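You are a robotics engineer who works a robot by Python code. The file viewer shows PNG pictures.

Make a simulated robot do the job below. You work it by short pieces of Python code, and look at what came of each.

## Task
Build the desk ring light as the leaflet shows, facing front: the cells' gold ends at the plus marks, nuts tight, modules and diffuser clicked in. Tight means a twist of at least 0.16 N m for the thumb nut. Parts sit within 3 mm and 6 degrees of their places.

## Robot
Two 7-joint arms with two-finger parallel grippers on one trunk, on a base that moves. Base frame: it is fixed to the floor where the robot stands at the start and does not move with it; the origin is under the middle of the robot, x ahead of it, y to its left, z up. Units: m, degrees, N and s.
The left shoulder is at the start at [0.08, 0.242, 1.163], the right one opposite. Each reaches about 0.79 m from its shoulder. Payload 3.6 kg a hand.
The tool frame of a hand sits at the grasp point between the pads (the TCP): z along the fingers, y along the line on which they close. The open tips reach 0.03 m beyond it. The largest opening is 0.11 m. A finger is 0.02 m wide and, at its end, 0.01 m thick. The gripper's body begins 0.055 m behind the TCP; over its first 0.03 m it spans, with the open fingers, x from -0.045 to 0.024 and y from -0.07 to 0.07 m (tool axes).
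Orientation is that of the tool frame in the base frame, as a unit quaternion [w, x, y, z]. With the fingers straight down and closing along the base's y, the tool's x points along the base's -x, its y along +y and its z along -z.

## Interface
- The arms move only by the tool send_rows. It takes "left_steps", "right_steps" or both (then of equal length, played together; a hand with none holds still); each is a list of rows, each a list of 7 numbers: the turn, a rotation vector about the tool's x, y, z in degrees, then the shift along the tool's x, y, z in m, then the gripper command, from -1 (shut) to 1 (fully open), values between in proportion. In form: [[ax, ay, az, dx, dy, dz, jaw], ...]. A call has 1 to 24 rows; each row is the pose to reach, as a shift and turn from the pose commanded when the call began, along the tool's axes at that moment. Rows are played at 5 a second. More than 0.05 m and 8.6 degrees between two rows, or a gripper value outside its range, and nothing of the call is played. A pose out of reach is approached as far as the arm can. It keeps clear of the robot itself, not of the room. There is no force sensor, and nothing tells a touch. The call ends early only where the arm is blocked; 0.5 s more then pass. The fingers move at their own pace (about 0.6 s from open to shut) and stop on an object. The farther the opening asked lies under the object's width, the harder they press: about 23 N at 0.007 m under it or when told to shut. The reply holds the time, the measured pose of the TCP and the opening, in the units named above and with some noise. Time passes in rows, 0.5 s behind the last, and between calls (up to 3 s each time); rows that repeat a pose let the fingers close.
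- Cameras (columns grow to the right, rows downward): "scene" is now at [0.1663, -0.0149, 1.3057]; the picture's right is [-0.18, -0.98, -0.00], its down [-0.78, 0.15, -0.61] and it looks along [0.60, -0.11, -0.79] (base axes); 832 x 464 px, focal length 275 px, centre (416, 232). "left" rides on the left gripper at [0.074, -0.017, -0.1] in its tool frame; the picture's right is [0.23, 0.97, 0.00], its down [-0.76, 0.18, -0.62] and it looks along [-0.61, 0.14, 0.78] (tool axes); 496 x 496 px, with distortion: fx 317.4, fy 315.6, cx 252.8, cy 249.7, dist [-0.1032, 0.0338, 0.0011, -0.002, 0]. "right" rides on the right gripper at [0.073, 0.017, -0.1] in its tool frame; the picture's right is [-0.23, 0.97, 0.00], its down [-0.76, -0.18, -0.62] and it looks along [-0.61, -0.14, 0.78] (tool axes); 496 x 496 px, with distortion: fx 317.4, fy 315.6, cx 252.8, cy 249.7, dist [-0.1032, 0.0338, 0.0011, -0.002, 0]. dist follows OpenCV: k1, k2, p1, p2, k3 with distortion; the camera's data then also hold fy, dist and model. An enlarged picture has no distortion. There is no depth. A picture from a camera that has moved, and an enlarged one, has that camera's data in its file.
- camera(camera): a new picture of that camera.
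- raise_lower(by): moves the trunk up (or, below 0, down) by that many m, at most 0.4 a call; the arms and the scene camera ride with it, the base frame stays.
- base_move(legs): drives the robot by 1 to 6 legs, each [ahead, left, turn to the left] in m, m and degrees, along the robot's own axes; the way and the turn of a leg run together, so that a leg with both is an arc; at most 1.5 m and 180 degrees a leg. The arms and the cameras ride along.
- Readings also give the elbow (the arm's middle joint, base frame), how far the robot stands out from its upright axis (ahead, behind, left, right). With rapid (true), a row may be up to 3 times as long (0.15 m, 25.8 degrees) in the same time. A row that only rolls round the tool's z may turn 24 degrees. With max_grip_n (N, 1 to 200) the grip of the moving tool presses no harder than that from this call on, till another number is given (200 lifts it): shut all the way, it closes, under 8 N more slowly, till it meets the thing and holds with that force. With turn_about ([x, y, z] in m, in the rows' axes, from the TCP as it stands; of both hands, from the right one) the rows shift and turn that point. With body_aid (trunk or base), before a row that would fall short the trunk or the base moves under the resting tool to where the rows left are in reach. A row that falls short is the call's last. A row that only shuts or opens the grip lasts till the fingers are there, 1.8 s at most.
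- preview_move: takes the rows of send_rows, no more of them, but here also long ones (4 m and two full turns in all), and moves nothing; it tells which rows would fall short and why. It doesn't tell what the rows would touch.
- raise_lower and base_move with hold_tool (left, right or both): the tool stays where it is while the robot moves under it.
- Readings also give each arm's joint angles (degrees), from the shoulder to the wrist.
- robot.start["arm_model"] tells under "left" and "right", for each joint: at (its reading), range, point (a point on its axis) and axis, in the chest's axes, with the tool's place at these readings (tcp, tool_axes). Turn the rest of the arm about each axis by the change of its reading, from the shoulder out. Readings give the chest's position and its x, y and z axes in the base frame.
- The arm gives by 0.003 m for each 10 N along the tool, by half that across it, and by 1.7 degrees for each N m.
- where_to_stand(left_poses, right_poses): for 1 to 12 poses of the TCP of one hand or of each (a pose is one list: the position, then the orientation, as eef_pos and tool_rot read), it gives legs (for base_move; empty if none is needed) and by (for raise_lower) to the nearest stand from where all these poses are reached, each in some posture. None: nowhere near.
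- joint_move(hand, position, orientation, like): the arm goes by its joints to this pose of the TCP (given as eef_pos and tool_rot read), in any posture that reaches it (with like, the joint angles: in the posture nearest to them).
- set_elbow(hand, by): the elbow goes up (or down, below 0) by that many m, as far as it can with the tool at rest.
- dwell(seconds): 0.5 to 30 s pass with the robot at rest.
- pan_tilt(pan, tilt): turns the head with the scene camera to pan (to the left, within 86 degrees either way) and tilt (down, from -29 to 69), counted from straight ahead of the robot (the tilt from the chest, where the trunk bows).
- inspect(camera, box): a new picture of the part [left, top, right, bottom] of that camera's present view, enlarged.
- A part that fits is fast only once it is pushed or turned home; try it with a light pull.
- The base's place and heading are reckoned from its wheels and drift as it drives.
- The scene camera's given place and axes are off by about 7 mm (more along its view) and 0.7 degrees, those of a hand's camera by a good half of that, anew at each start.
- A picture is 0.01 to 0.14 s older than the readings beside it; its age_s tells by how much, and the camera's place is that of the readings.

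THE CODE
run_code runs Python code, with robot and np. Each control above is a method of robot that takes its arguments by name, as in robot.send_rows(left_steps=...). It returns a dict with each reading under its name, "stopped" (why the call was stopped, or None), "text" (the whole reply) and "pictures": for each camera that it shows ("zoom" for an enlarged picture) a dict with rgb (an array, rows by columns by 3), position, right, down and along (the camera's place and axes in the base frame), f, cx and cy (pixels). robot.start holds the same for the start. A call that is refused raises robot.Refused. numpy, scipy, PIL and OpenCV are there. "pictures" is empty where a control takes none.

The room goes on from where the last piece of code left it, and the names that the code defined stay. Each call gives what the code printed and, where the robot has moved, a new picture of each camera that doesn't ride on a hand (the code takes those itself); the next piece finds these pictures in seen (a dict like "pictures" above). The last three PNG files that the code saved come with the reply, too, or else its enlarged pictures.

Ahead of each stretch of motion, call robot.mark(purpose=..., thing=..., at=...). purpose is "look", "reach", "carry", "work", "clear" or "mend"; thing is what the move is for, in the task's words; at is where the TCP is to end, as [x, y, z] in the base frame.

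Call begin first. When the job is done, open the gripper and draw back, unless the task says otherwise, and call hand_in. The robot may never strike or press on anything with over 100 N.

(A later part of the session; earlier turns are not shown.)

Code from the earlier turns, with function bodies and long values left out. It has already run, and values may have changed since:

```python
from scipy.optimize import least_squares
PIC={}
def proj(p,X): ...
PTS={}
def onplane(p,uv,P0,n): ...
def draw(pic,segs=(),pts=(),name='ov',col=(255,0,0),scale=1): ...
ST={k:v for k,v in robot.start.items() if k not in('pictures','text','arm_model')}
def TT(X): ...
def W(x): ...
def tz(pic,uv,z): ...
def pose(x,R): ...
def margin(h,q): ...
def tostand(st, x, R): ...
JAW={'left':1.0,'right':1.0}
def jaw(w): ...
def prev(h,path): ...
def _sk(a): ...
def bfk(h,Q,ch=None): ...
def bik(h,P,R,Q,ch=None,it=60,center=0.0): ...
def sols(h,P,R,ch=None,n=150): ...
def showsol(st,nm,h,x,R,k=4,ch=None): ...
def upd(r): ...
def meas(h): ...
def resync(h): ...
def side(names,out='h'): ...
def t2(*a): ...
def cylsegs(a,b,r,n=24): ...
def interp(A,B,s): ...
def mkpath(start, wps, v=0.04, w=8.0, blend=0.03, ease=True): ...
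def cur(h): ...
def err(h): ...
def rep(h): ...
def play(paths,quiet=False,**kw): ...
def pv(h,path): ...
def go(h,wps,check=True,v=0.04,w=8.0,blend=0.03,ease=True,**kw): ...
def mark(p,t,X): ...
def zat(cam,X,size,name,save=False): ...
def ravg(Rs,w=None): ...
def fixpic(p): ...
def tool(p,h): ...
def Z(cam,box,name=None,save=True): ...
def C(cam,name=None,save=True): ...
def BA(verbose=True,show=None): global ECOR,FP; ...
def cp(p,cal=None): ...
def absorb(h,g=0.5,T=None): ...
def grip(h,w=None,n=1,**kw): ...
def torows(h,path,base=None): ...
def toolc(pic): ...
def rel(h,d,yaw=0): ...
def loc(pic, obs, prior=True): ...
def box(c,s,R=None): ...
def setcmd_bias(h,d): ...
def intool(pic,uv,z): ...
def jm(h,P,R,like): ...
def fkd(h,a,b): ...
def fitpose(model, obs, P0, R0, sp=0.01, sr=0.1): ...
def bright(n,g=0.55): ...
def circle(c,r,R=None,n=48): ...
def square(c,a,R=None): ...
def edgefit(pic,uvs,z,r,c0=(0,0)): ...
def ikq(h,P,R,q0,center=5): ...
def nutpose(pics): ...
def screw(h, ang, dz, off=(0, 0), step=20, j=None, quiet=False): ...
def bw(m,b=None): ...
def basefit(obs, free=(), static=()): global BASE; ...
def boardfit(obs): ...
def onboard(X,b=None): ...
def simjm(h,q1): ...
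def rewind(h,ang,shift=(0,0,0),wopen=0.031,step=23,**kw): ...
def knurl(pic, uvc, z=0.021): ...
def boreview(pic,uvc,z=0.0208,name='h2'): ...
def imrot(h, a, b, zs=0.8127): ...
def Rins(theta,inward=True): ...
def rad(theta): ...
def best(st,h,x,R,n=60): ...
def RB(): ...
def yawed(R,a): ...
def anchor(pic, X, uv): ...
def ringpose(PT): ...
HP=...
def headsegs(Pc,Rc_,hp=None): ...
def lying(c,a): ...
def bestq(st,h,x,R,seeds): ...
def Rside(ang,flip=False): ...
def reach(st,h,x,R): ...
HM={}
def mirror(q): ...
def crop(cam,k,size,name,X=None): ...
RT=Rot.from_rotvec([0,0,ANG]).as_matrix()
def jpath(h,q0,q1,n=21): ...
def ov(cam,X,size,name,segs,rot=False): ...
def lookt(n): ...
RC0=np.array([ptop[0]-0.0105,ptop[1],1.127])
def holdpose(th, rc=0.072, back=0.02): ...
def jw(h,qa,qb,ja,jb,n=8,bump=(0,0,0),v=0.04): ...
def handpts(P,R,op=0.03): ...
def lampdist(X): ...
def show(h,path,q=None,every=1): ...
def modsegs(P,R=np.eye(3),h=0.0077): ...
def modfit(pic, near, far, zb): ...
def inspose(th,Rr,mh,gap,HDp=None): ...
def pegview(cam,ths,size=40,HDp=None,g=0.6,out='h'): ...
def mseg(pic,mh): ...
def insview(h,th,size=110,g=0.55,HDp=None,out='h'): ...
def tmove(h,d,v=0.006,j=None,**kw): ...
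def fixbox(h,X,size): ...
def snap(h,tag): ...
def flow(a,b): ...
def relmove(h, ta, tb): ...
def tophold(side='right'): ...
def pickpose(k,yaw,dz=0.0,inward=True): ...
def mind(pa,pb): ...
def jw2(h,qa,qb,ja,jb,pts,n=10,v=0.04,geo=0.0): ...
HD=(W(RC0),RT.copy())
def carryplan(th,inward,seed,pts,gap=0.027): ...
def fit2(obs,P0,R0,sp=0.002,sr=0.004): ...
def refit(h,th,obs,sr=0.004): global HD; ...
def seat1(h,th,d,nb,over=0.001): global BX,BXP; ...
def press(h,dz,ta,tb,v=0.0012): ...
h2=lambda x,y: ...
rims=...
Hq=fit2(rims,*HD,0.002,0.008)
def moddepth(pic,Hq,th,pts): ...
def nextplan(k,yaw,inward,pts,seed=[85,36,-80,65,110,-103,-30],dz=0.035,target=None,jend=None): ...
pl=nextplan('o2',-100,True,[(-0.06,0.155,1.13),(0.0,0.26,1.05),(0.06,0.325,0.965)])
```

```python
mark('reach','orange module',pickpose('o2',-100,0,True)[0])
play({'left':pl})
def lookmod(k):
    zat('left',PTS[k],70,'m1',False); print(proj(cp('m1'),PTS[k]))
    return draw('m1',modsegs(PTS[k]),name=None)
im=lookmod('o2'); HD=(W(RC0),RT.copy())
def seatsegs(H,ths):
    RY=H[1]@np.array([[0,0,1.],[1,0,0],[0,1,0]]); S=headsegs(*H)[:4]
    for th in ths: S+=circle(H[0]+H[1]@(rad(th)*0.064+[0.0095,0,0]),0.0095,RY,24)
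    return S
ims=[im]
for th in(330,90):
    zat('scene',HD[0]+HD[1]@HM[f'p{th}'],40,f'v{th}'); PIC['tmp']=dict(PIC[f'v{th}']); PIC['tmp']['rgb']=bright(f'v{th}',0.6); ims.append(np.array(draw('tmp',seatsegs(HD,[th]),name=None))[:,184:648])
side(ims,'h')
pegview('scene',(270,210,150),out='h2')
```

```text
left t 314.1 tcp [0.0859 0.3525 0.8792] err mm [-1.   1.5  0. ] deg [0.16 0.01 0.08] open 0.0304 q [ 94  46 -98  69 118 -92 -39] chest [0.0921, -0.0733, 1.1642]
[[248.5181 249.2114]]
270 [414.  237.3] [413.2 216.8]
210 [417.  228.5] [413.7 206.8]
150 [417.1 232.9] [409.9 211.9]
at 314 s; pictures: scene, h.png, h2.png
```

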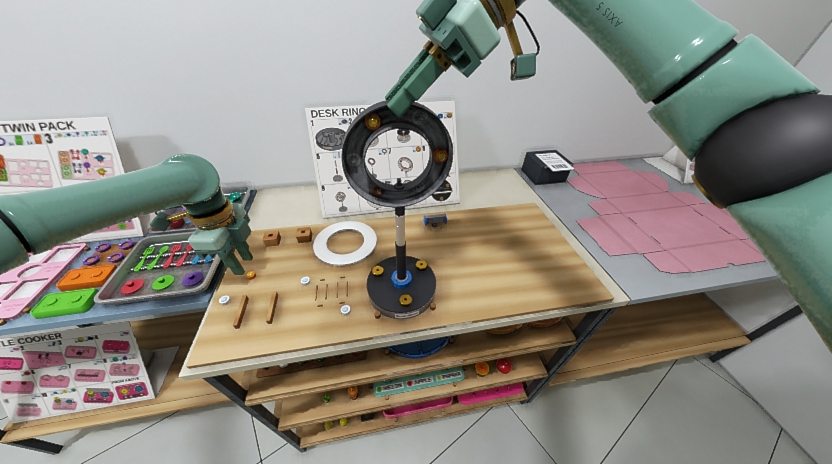

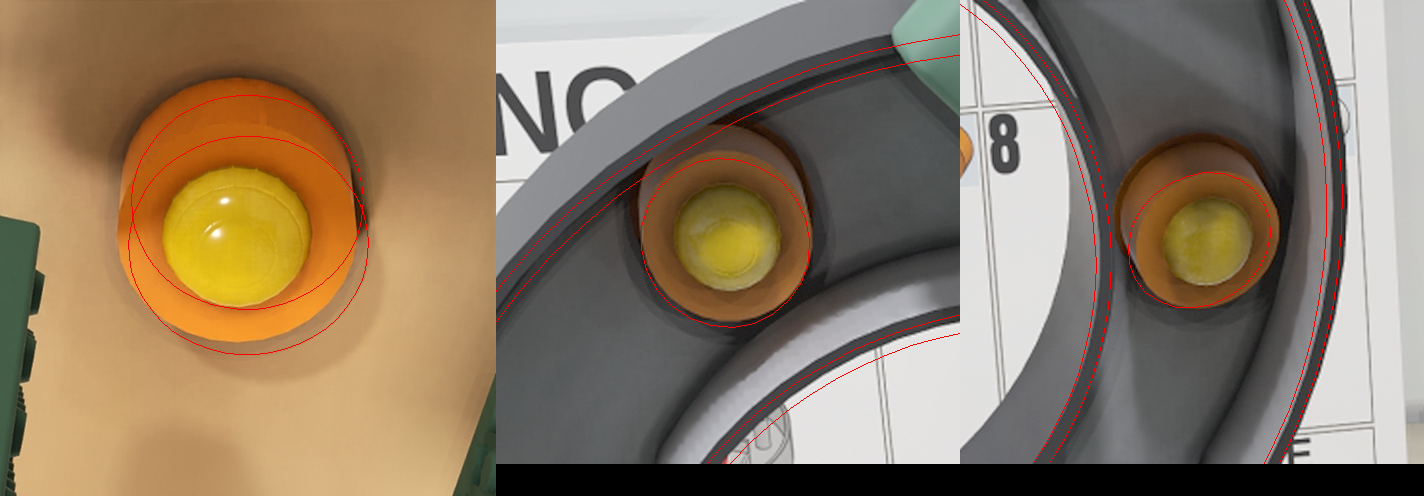

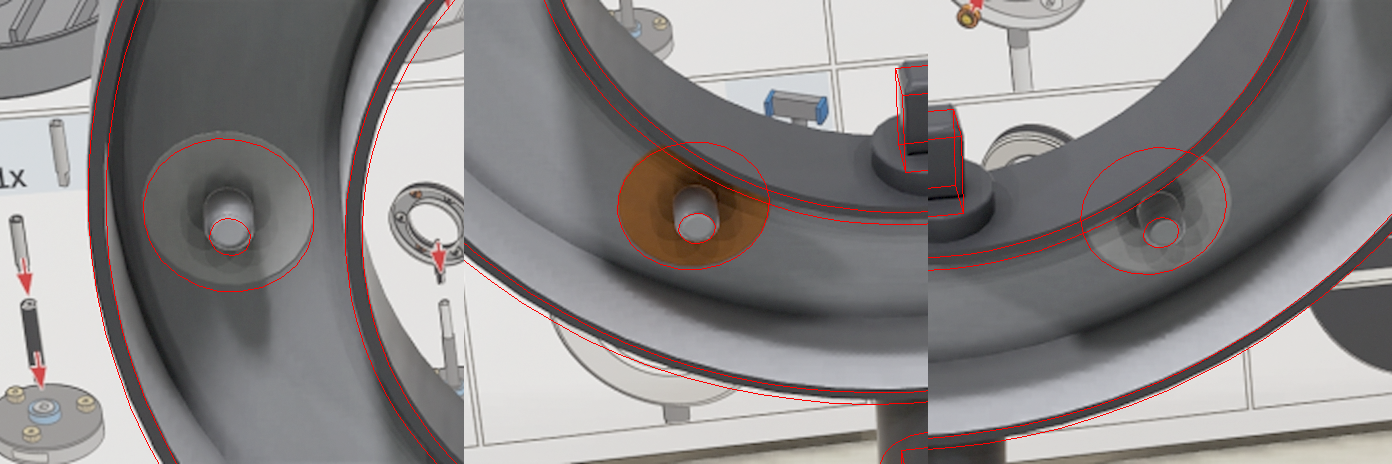

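```python
def pickmod(k,uv,yaw,inward):
    x=tz('m1',uv,0.8204); print(x,TT(PTS[k])); PTS[k]=W((x*2+TT(PTS[k]))/3)
    Pg,Rg=pickpose(k,yaw,0,inward); j=JAW['left']
    p=mkpath(cur('left'),[(Pg+[0,0,0.012],Rg,j,0.012),(Pg,Rg,j,0.004)],blend=0.003)
    play({'left':p+[(Pg,Rg,j),(Pg,Rg,-1.0),(Pg,Rg,-1.0)]})
    zat('left',PTS[k],90,'m1',False); Pt,Rt=toolc('m1'); zb=Pt[2]-0.8127; print('zb',zb)
    m=np.array([(-0.0012 if inward else 0.0012),0,zb])
    PIC['tmp']=dict(PIC['m1']); PIC['tmp']['rgb']=bright('m1'); side([draw('tmp',mseg('m1',m),name=None,scale=2,col=(0,255,0))],'h2'); return m
mh=pickmod('o2',(237,236),-100,True)
```

```text
[0.0857 0.3509 0.8204] [0.0867 0.3499 0.8205]
left t 316.2 tcp [0.0863 0.3525 0.8448] err mm [0.1 0.8 0.6] deg [ 0.16  0.01 -0.02] open 0.0178 q [ 90  45 -98  66 115 -88 -42] chest [0.0919, -0.0733, 1.1642]
zb 0.03193110056161874
at 316 s; pictures: scene, h2.png
```

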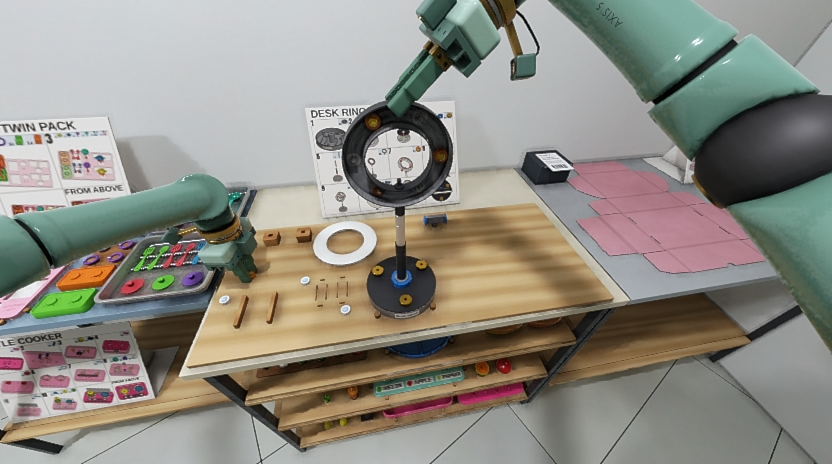

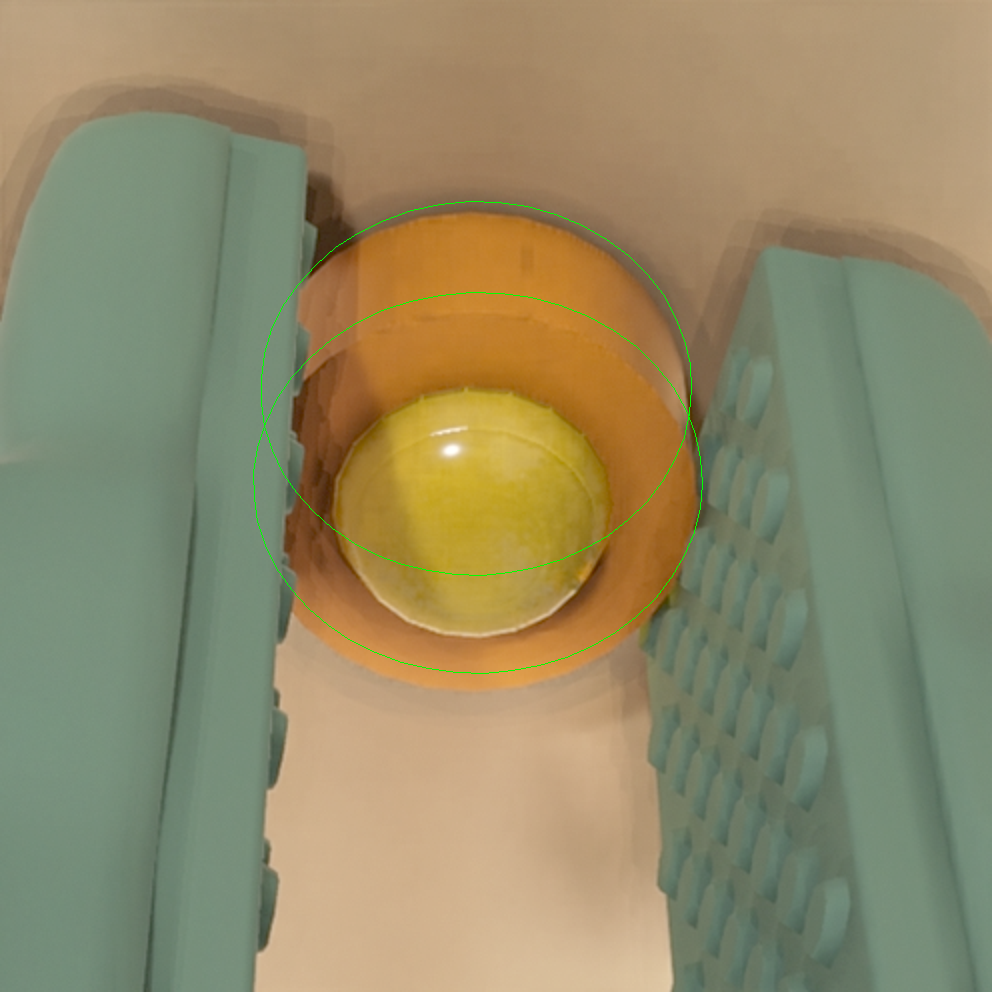

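```python
MHT=0.008
def modfit(pic,near,far,zb):
    A=[intool(pic,uv,zb) for uv in near]; Bq=[intool(pic,uv,zb-MHT) for uv in far]
    def res(c): return [np.hypot(p[0]-c[0],p[1]-c[1])-0.0095 for p in A+Bq]+[c[1]*2]
    s=least_squares(res,[0,0],x_scale=0.001); print('mod',(s.x*1000).round(2),'res',(s.fun*1000).round(2)); return np.array([s.x[0],s.x[1],zb])
def mseg(pic,mh):
    Pt,Rt=toolc(pic); return circle(Pt+Rt@mh,0.0095,Rt)+circle(Pt+Rt@(mh-[0,0,MHT]),0.0095,Rt)
mh=modfit('m1',[h2(475,212),h2(360,240),h2(620,262)],[h2(475,689),h2(340,655),h2(610,648)],mh[2])
pl=carryplan(210,True,[100,10,-100,120,60,-130,-50],[(0.06,0.32,0.945),(0.0,0.25,1.0),(-0.06,0.15,1.045)])
```

```text
mod [-1.8  -0.03] res [ 0.1   0.08  0.07  0.06  0.18 -0.01 -0.06]
[ 94.  46. -98.  69. 118. -92. -40.] [ 130.   -9. -130.  124.   98. -147.   -2.] True
0 [0.086 0.352 0.864] z [ 0.  0. -1.] op 0.0 lamp 223 low 0.834 [ 92  45 -98  67 117 -90 -41] 
2 [0.079 0.342 0.905] z [ 0.02  0.11 -0.99] op 0.0 lamp 184 low 0.874 [  98   45 -100   74  116  -99  -39] 
4 [0.064 0.324 0.938] z [ 0.11  0.26 -0.96] op 0.0 lamp 130 low 0.906 [ 103   45 -103   85  113 -107  -37] 
6 [0.04  0.297 0.967] z [ 0.25  0.39 -0.89] op 0.0 lamp 69 low 0.935 [ 108   43 -107   98  109 -114  -31] 
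8 [0.009 0.261 0.993] z [ 0.44  0.46 -0.77] op 0.0 lamp 49 low 0.962 [ 114   38 -111  111  108 -123  -22] 
10 [-0.023  0.218  1.017] z [ 0.62  0.47 -0.63] op 0.0 lamp 42 low 0.988 [ 120   29 -117  120  109 -131  -11] 
12 [-0.051  0.171  1.037] z [ 0.79  0.41 -0.45] op 0.0 lamp 38 low 1.006 [ 125   16 -122  126  111 -137   -1] 
14 [-0.067  0.123  1.053] z [ 0.92  0.29 -0.27] op 0.0 lamp 53 low 1.004 [ 128    4 -126  127  111 -143    4] 
16 [-0.074  0.074  1.066] z [ 0.99  0.12 -0.1 ] op 0.0 lamp 25 low 1.001 [ 129   -5 -128  125  106 -149    3] 
18 [-0.07   0.044  1.073] z [ 1. -0.  0.] op 0.0 lamp 23 low 0.999 [ 126   -5 -128  123   97 -152   -3] 
19 [-0.064  0.044  1.073] z [ 1. -0.  0.] op 0.0 lamp 17 low 0.999 [ 125   -4 -128  122   95 -152   -5] 
20 every row is in reach
[301, 284, 256, 228, 197, 167, 141, 119, 99, 104, 118, 90, 85, 82, 87, 104, 125, 116, 111, 110]
at 316 s; pictures: scene
```

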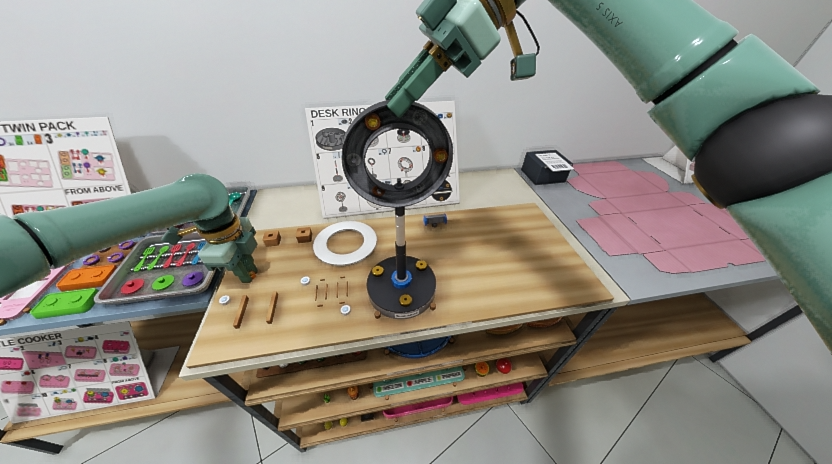

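```python
pl=carryplan(210,True,[100,10,-100,120,60,-130,-50],[(0.05,0.32,0.945),(-0.02,0.25,1.0),(-0.07,0.15,1.045)])
assert 'every row' in pv('left',pl)
mark('carry','orange module',inspose(210,Rins(210,True),mh,-0.0054))
play({'left':pl})
insview('left',210)
pegview('left',(150,270),size=60,g=0.5,out='h2')
```

```text
[ 94.  46. -98.  69. 118. -92. -40.] [ 130.   -9. -130.  124.   98. -147.   -2.] True
0 [0.086 0.352 0.864] z [ 0.  0. -1.] op 0.0 lamp 223 low 0.834 [ 92  45 -98  67 117 -90 -41] 
2 [0.075 0.342 0.905] z [ 0.02  0.11 -0.99] op 0.0 lamp 183 low 0.874 [  98   46 -100   76  116  -99  -39] 
4 [0.055 0.324 0.938] z [ 0.11  0.26 -0.96] op 0.0 lamp 128 low 0.906 [ 103   46 -103   88  113 -107  -35] 
6 [0.024 0.297 0.967] z [ 0.25  0.39 -0.89] op 0.0 lamp 71 low 0.935 [ 109   44 -107  102  110 -115  -28] 
8 [-0.01   0.261  0.993] z [ 0.44  0.46 -0.77] op 0.0 lamp 62 low 0.962 [ 115   38 -113  115  110 -124  -17] 
10 [-0.041  0.218  1.017] z [ 0.62  0.47 -0.63] op 0.0 lamp 50 low 0.988 [ 121   28 -118  124  112 -132   -6] 
12 [-0.063  0.171  1.037] z [ 0.79  0.41 -0.45] op 0.0 lamp 51 low 1.006 [ 126   14 -123  128  113 -138    2] 
14 [-0.074  0.122  1.054] z [ 0.92  0.29 -0.27] op 0.0 lamp 56 low 1.004 [ 129    2 -126  128  112 -143    6] 
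16 [-0.077  0.074  1.066] z [ 0.99  0.12 -0.09] op 0.0 lamp 28 low 1.001 [ 129   -5 -128  126  107 -149    4] 
18 [-0.07   0.044  1.073] z [ 1. -0.  0.] op 0.0 lamp 23 low 0.999 [ 126   -5 -128  123   98 -153   -3] 
19 [-0.064  0.044  1.073] z [ 1. -0.  0.] op 0.0 lamp 17 low 0.999 [ 124   -4 -127  122   95 -153   -5] 
20 every row is in reach
[301, 283, 255, 227, 196, 167, 140, 119, 107, 116, 118, 96, 94, 88, 94, 109, 128, 116, 111, 110]
left t 320.6 tcp [-0.0633  0.0444  1.0728] err mm [ 0.8  0.  -0.3] deg [-0.15 -0.1  -0.09] open 0.0178 q [ 128   -7 -131  122   94 -146   -5] chest [0.09, -0.073, 1.1689]
peg-module in tool mm [-0.43  0.39 26.67] peg px(x2) [495. 397.] tilt [-0.11  0.03]
150 [242.  255.5] [218.2 225.7]
270 [248.  253.8] [268.4 232.8]
at 321 s; pictures: scene, h.png, h2.png
```

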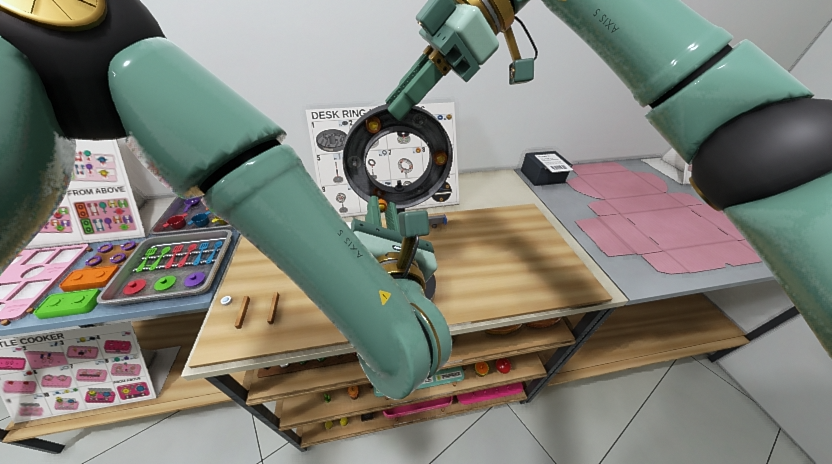

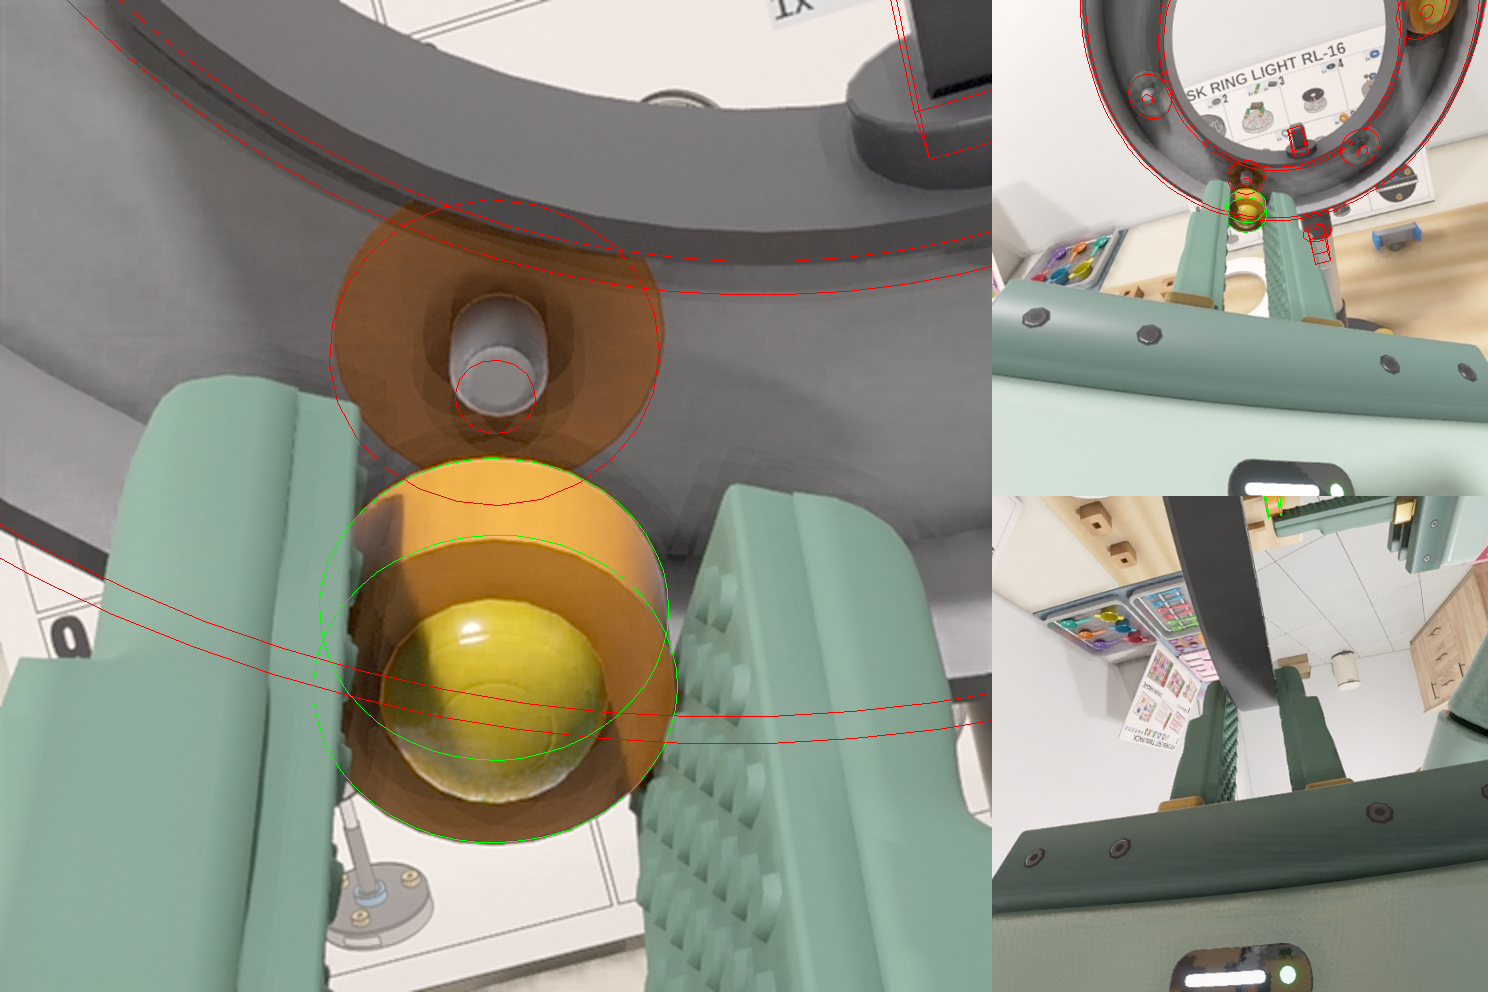

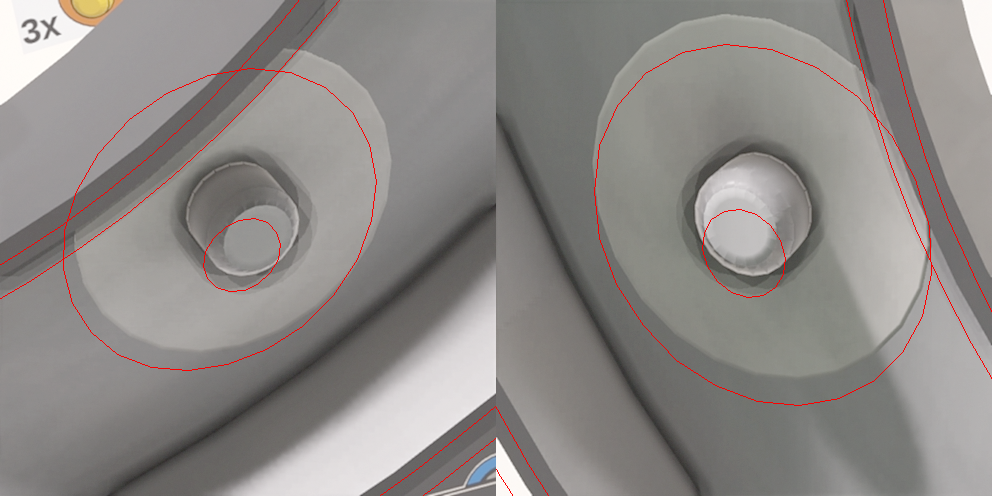

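```python
HP['peg']=0.0118
for th in range(30,360,60): HM[f'p{th}']=rad(th)*0.064+[HP['peg'],0,0]
d=refit('left',210,[('f1','p210',h2(498,378)),('g150','p150',(255,237)),('g150','c150',(231,204)),('g270','p270',(245,230)),('g270','c270',(266,204)),('f1',0.048,h2(760,232)),('f1',0.05,h2(760,265)),('f1',0.08,h2(975,703))],sr=0.008)
tmove('left',d-[0,0,0.0022],v=0.007)
insview('left',210,size=130)
pegview('left',(150,270),size=60,g=0.5,out='h2')
```

```text
fit res [ 0.3 -0.5 -0.  -1.3 -0.7 -0.2 -0.2 -1.6  0.6  0.9 -1.1 -1.6 -0.9]
ring [-0.3 -0.5  1.6] [-0.1   0.08 -0.36] peg-module [ 1.2   0.24 26.21]
left t 321.9 tcp [-0.0401  0.0436  1.0735] err mm [-0.  -0.  -0.5] deg [-0.07 -0.11 -0.01] open 0.0178 q [ 125   -2 -130  120   85 -142  -14] chest [0.0927, -0.0736, 1.1688]
peg-module in tool mm [ 0.44 -0.3   2.58] peg px(x2) [491. 487.] tilt [0.03 0.47]
150 [246.7 252.7] [215.4 213. ]
270 [249.5 254.1] [279.2 225.3]
at 322 s; pictures: scene, h.png, h2.png
```

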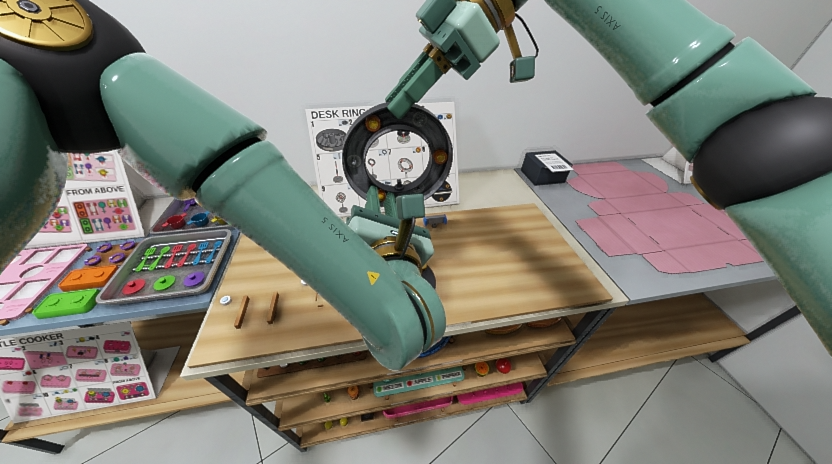

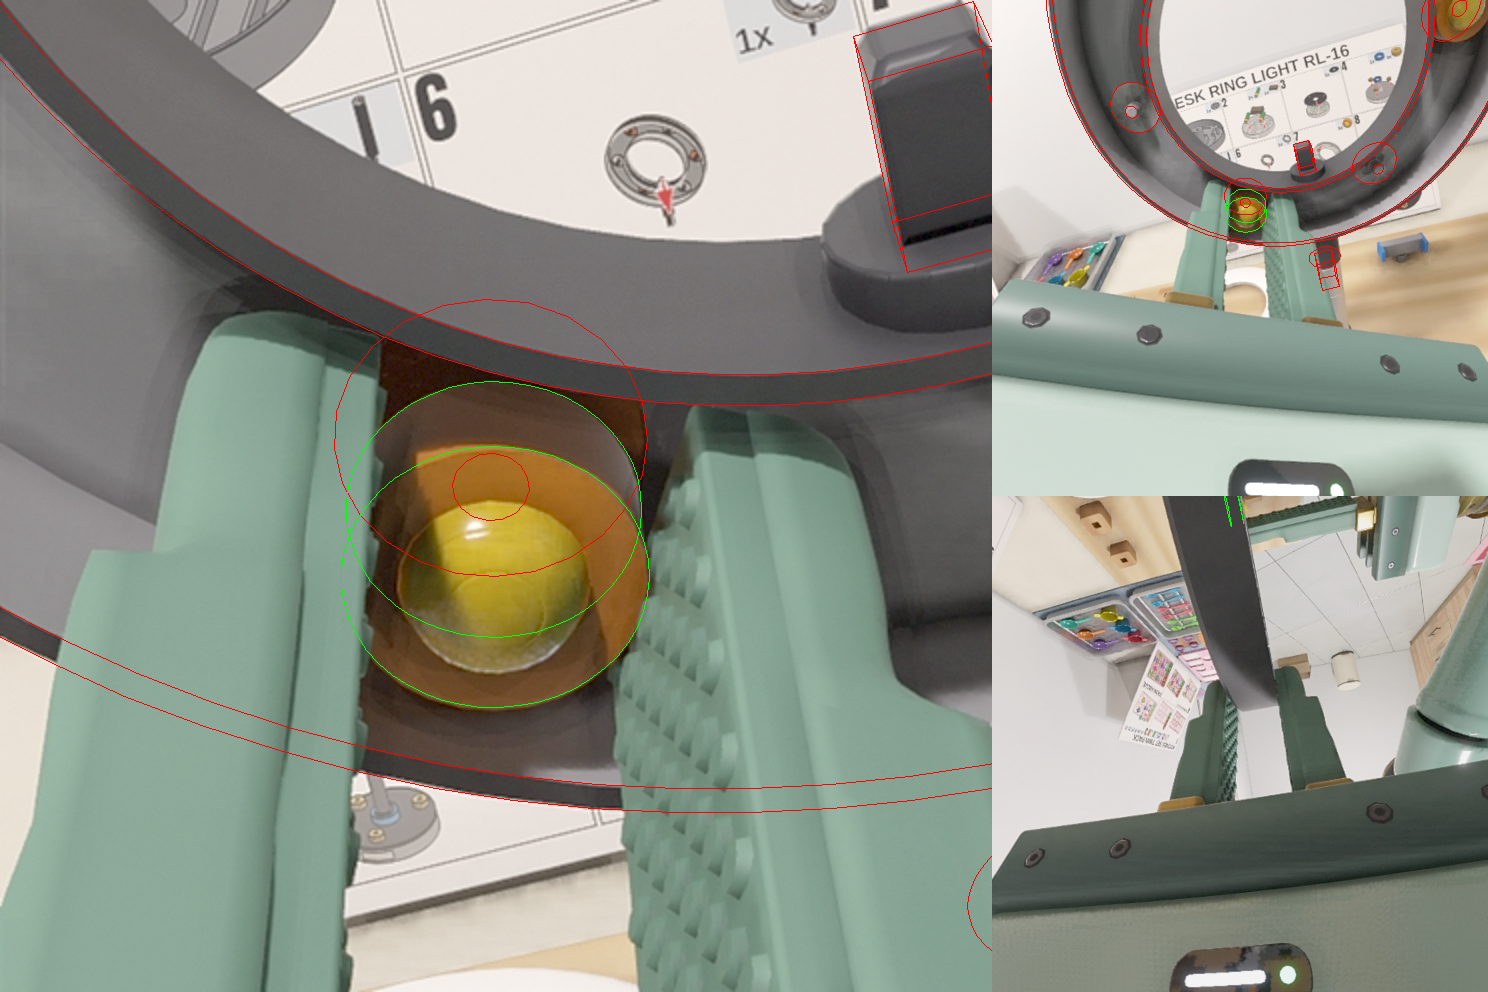

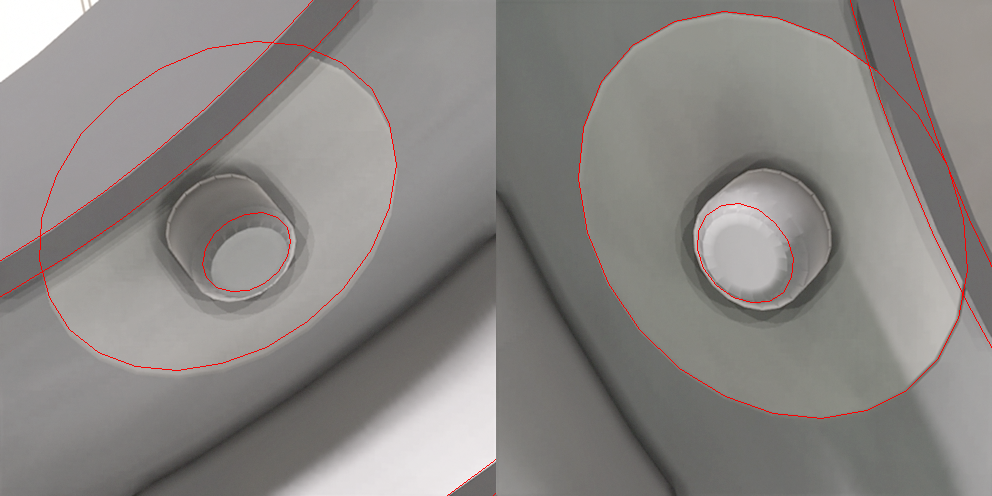

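```python
HP['peg']=0.0115
for th in range(30,360,60): HM[f'p{th}']=rad(th)*0.064+[HP['peg'],0,0]
d=np.array([0.0003,-0.0003,0.0023])
seat1('left',210,d,(150,270),over=0.0016)
Z('scene',[340,200,470,330],'hb')
```

```text
left t 323.8 tcp [-0.0321  0.0448  1.075 ] err mm [-1.3  1.1  0.6] deg [-0.06 -0.03 -0.  ] open 0.0178 q [ 124   -1 -129  118   82 -140  -17] chest [0.093, -0.0736, 1.1687]
[8.6821 0.0768 0.7035] [ 0.8303 -0.0066 -0.1922]
peg-module in tool mm [ 0.35  0.88 -6.78] peg px(x2) [503. 531.] tilt [0.07 0.34]
150 [242.1 252.2] [205.1 206. ]
270 [251.3 249.8] [285.3 215.3]
at 324 s; pictures: scene, h.png, h2.png, hb.png
```

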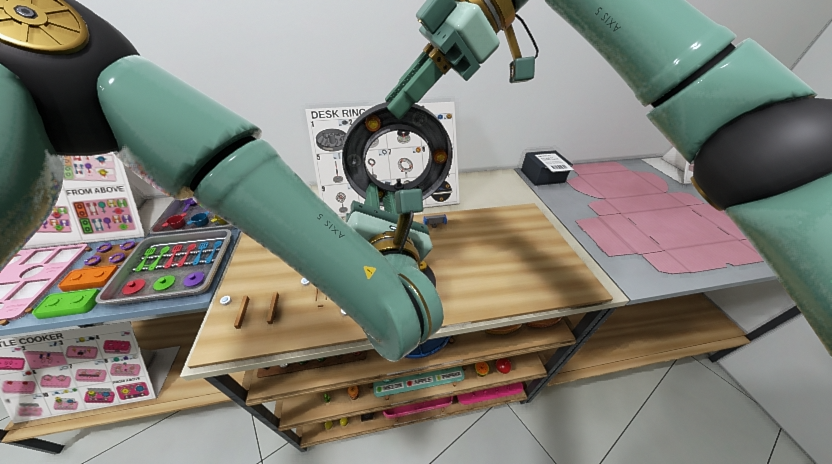

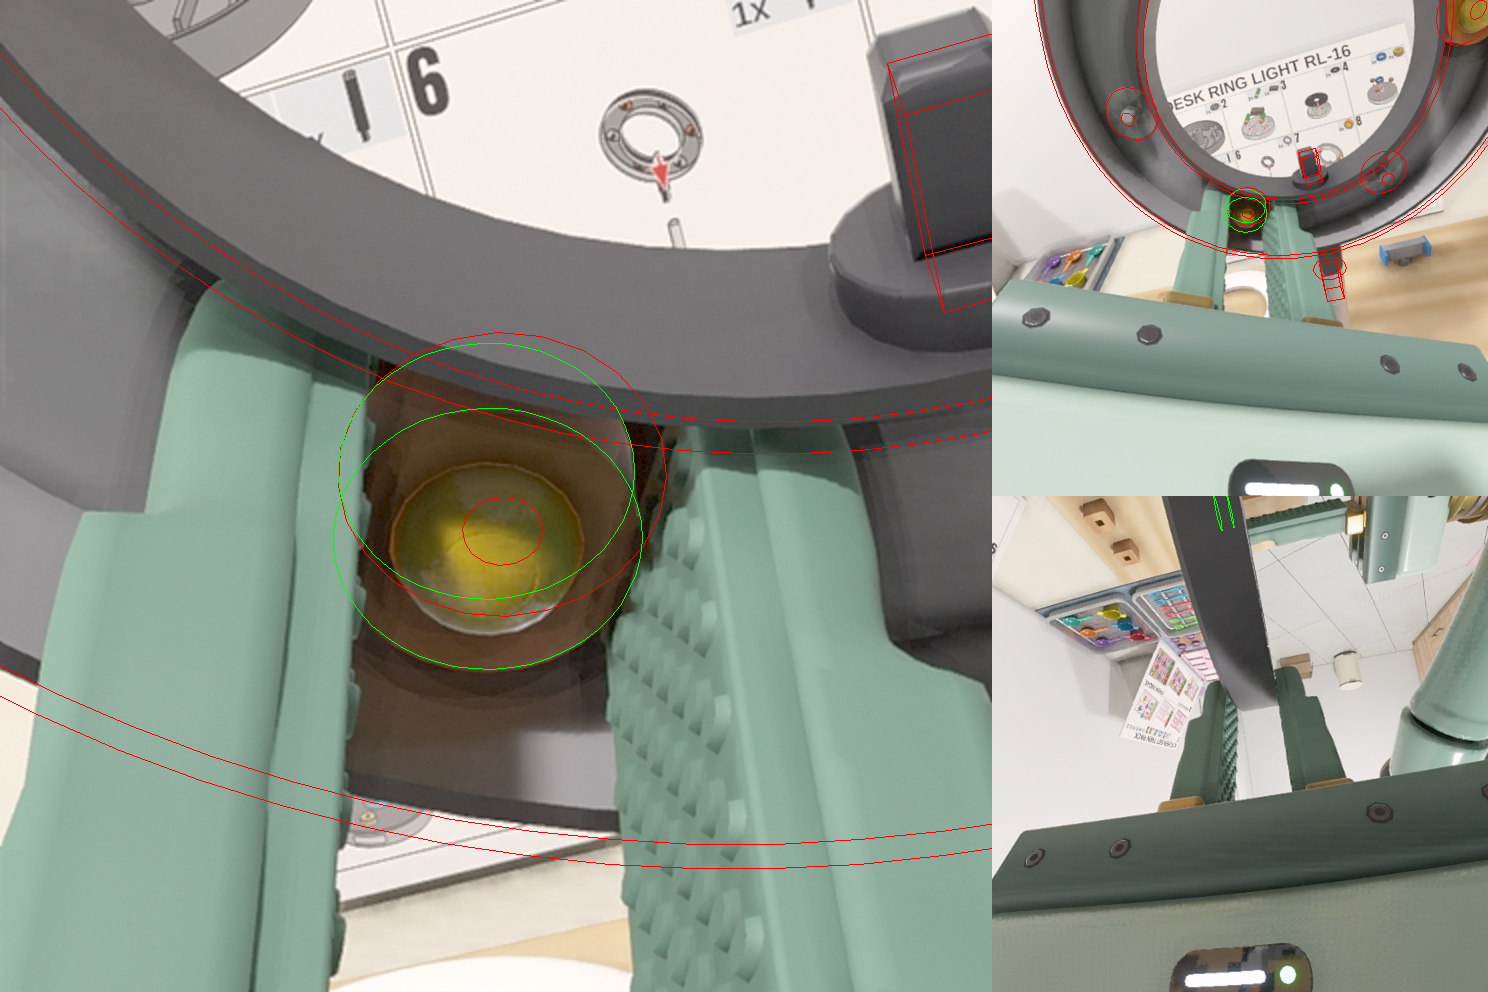

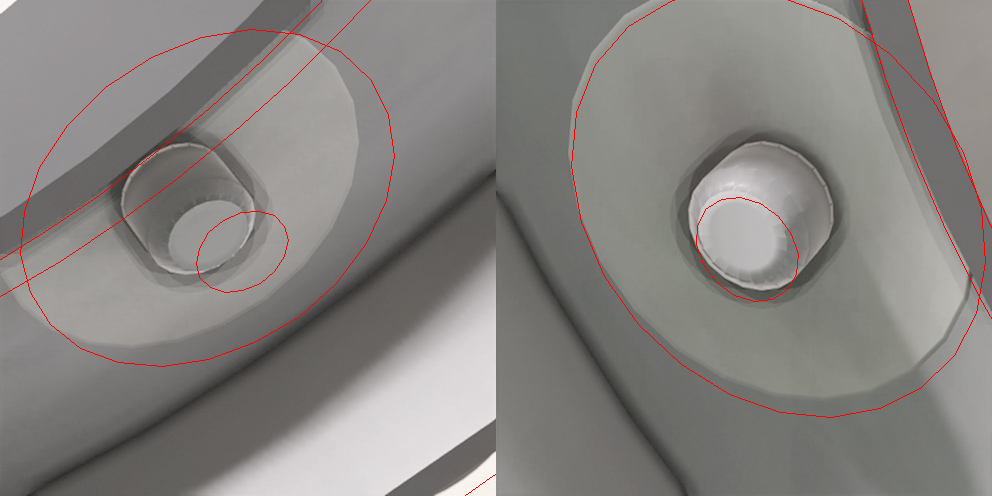

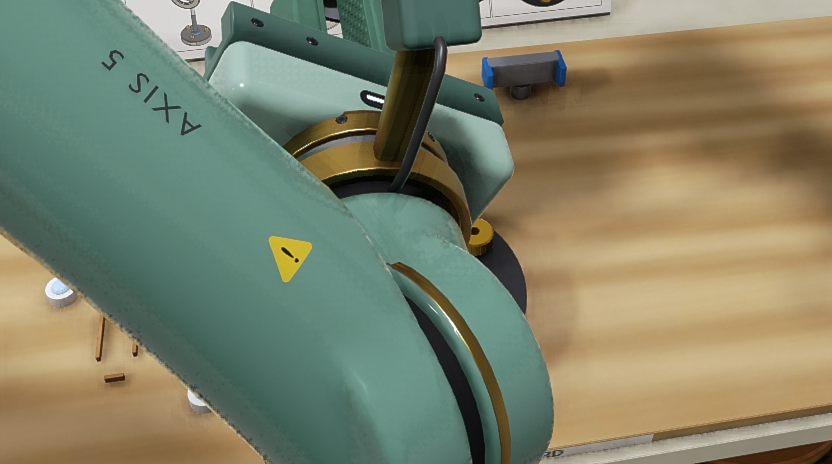

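```python
d=refit('left',210,[('g150','p150',(208,230)),('g150','c150',(170,185)),('g270','p270',(244,239)),('g270','c270',(278,201)),('f1',0.048,h2(760,395)),('f1',0.05,h2(760,428)),('f1',0.08,h2(500,820)),('f1',0.078,h2(500,797))],sr=0.015)
if d[2]<-0.003:
    press('left',0.004,'a','b')
    insview('left',210,size=130)
    pegview('left',(150,270),size=60,g=0.5,out='h2')
```

```text
fit res [-1.2 -0.1  0.9 -0.9  0.2 -1.   0.2  0.4 -1.1 -0.5 -0.7 -0. ]
ring [1.9 0.9 1.8] [-0.3  -0.68 -1.04] peg-module [ 0.03 -0.19 -3.45]
left t 324.9 tcp [-0.0283  0.0441  1.0756] err mm [-1.5  0.3  1.2] deg [-0.15 -0.1  -0.09] open 0.0178 q [ 124   -1 -130  118   81 -140  -18] chest [0.0926, -0.0735, 1.1688]
hand [ 2.96 -0.56  0.11] holder [ 0.32  0.23 -0.6 ] holder opening 0.0194
150 [ 3 10] 1.0; 270 [-5 13] 0.99; xyz [-0.37  0.01 -0.98] z only -1.38
peg-module in tool mm [-1.05 -0.34 -5.82] peg px(x2) [494. 530.] tilt [0.96 0.51]
150 [240.6 248.9] [205.8 201. ]
270 [252.  255.5] [286.8 218.8]
at 325 s; pictures: scene, h.png, h2.png
```

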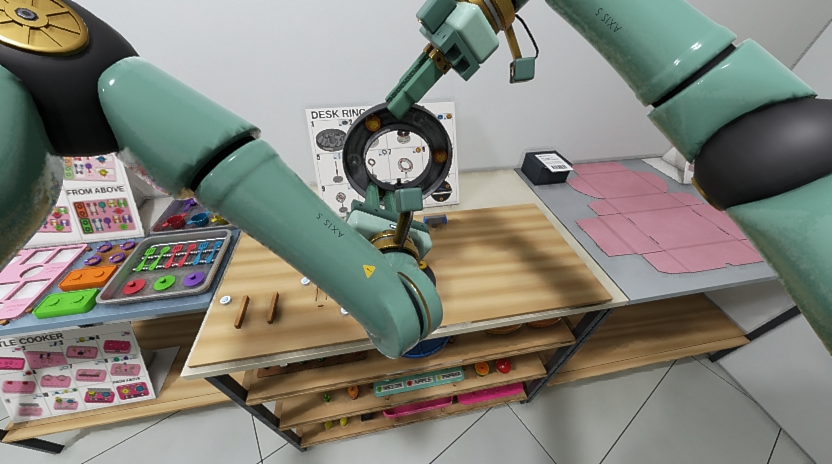

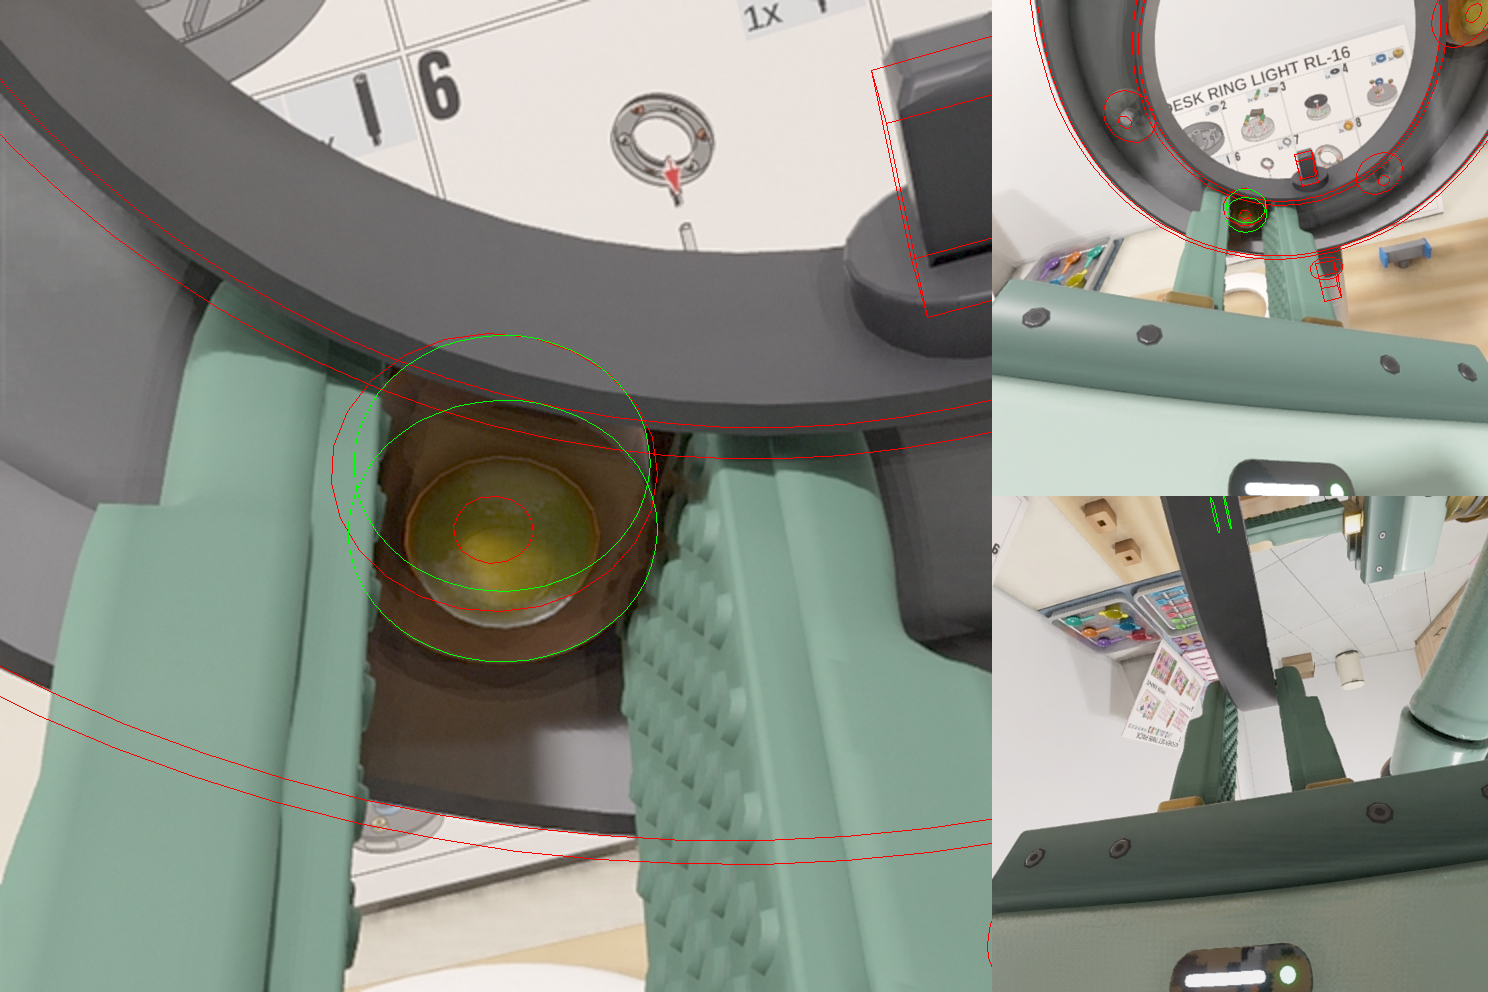

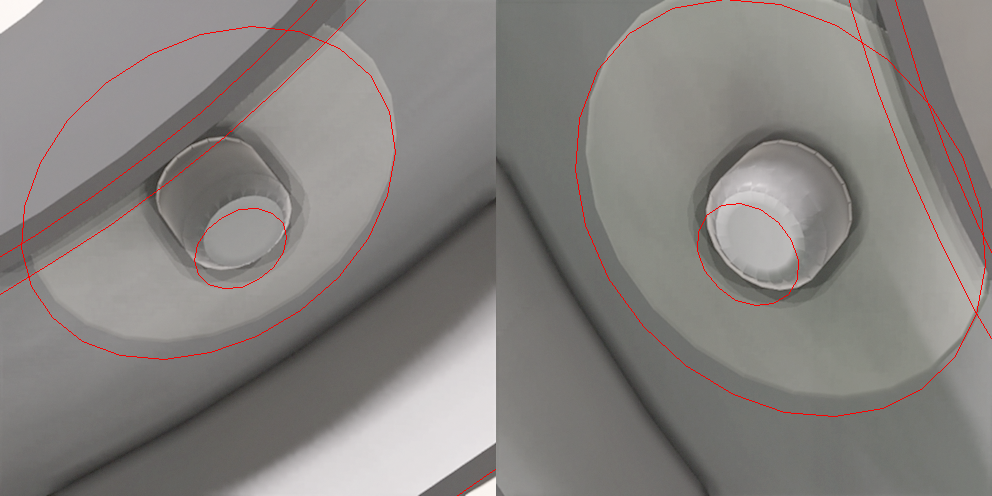

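```python
press('left',0.004,'b','c')
insview('left',210,size=130)
pegview('left',(150,270),size=60,g=0.5,out='h2')
```

```text
left t 326.0 tcp [-0.029   0.0434  1.0751] err mm [-6.2 -0.4  0.7] deg [-0.08 -0.07 -0.17] open 0.0178 q [ 124   -1 -129  118   80 -139  -19] chest [0.0924, -0.0733, 1.1688]
hand [ 1.21 -0.69 -0.66] holder [ 0.98 -0.67 -0.28] holder opening 0.0194
150 [6 5] 1.0; 270 [0 0] 1.0; xyz [ 0.12  0.15 -0.62] z only -0.53
peg-module in tool mm [-0.82 -1.2  -5.95] peg px(x2) [481. 533.] tilt [1.01 0.53]
150 [246.2 250.1] [211.7 202.1]
270 [249.1 249. ] [284.7 212.4]
at 326 s; pictures: scene, h.png, h2.png
```

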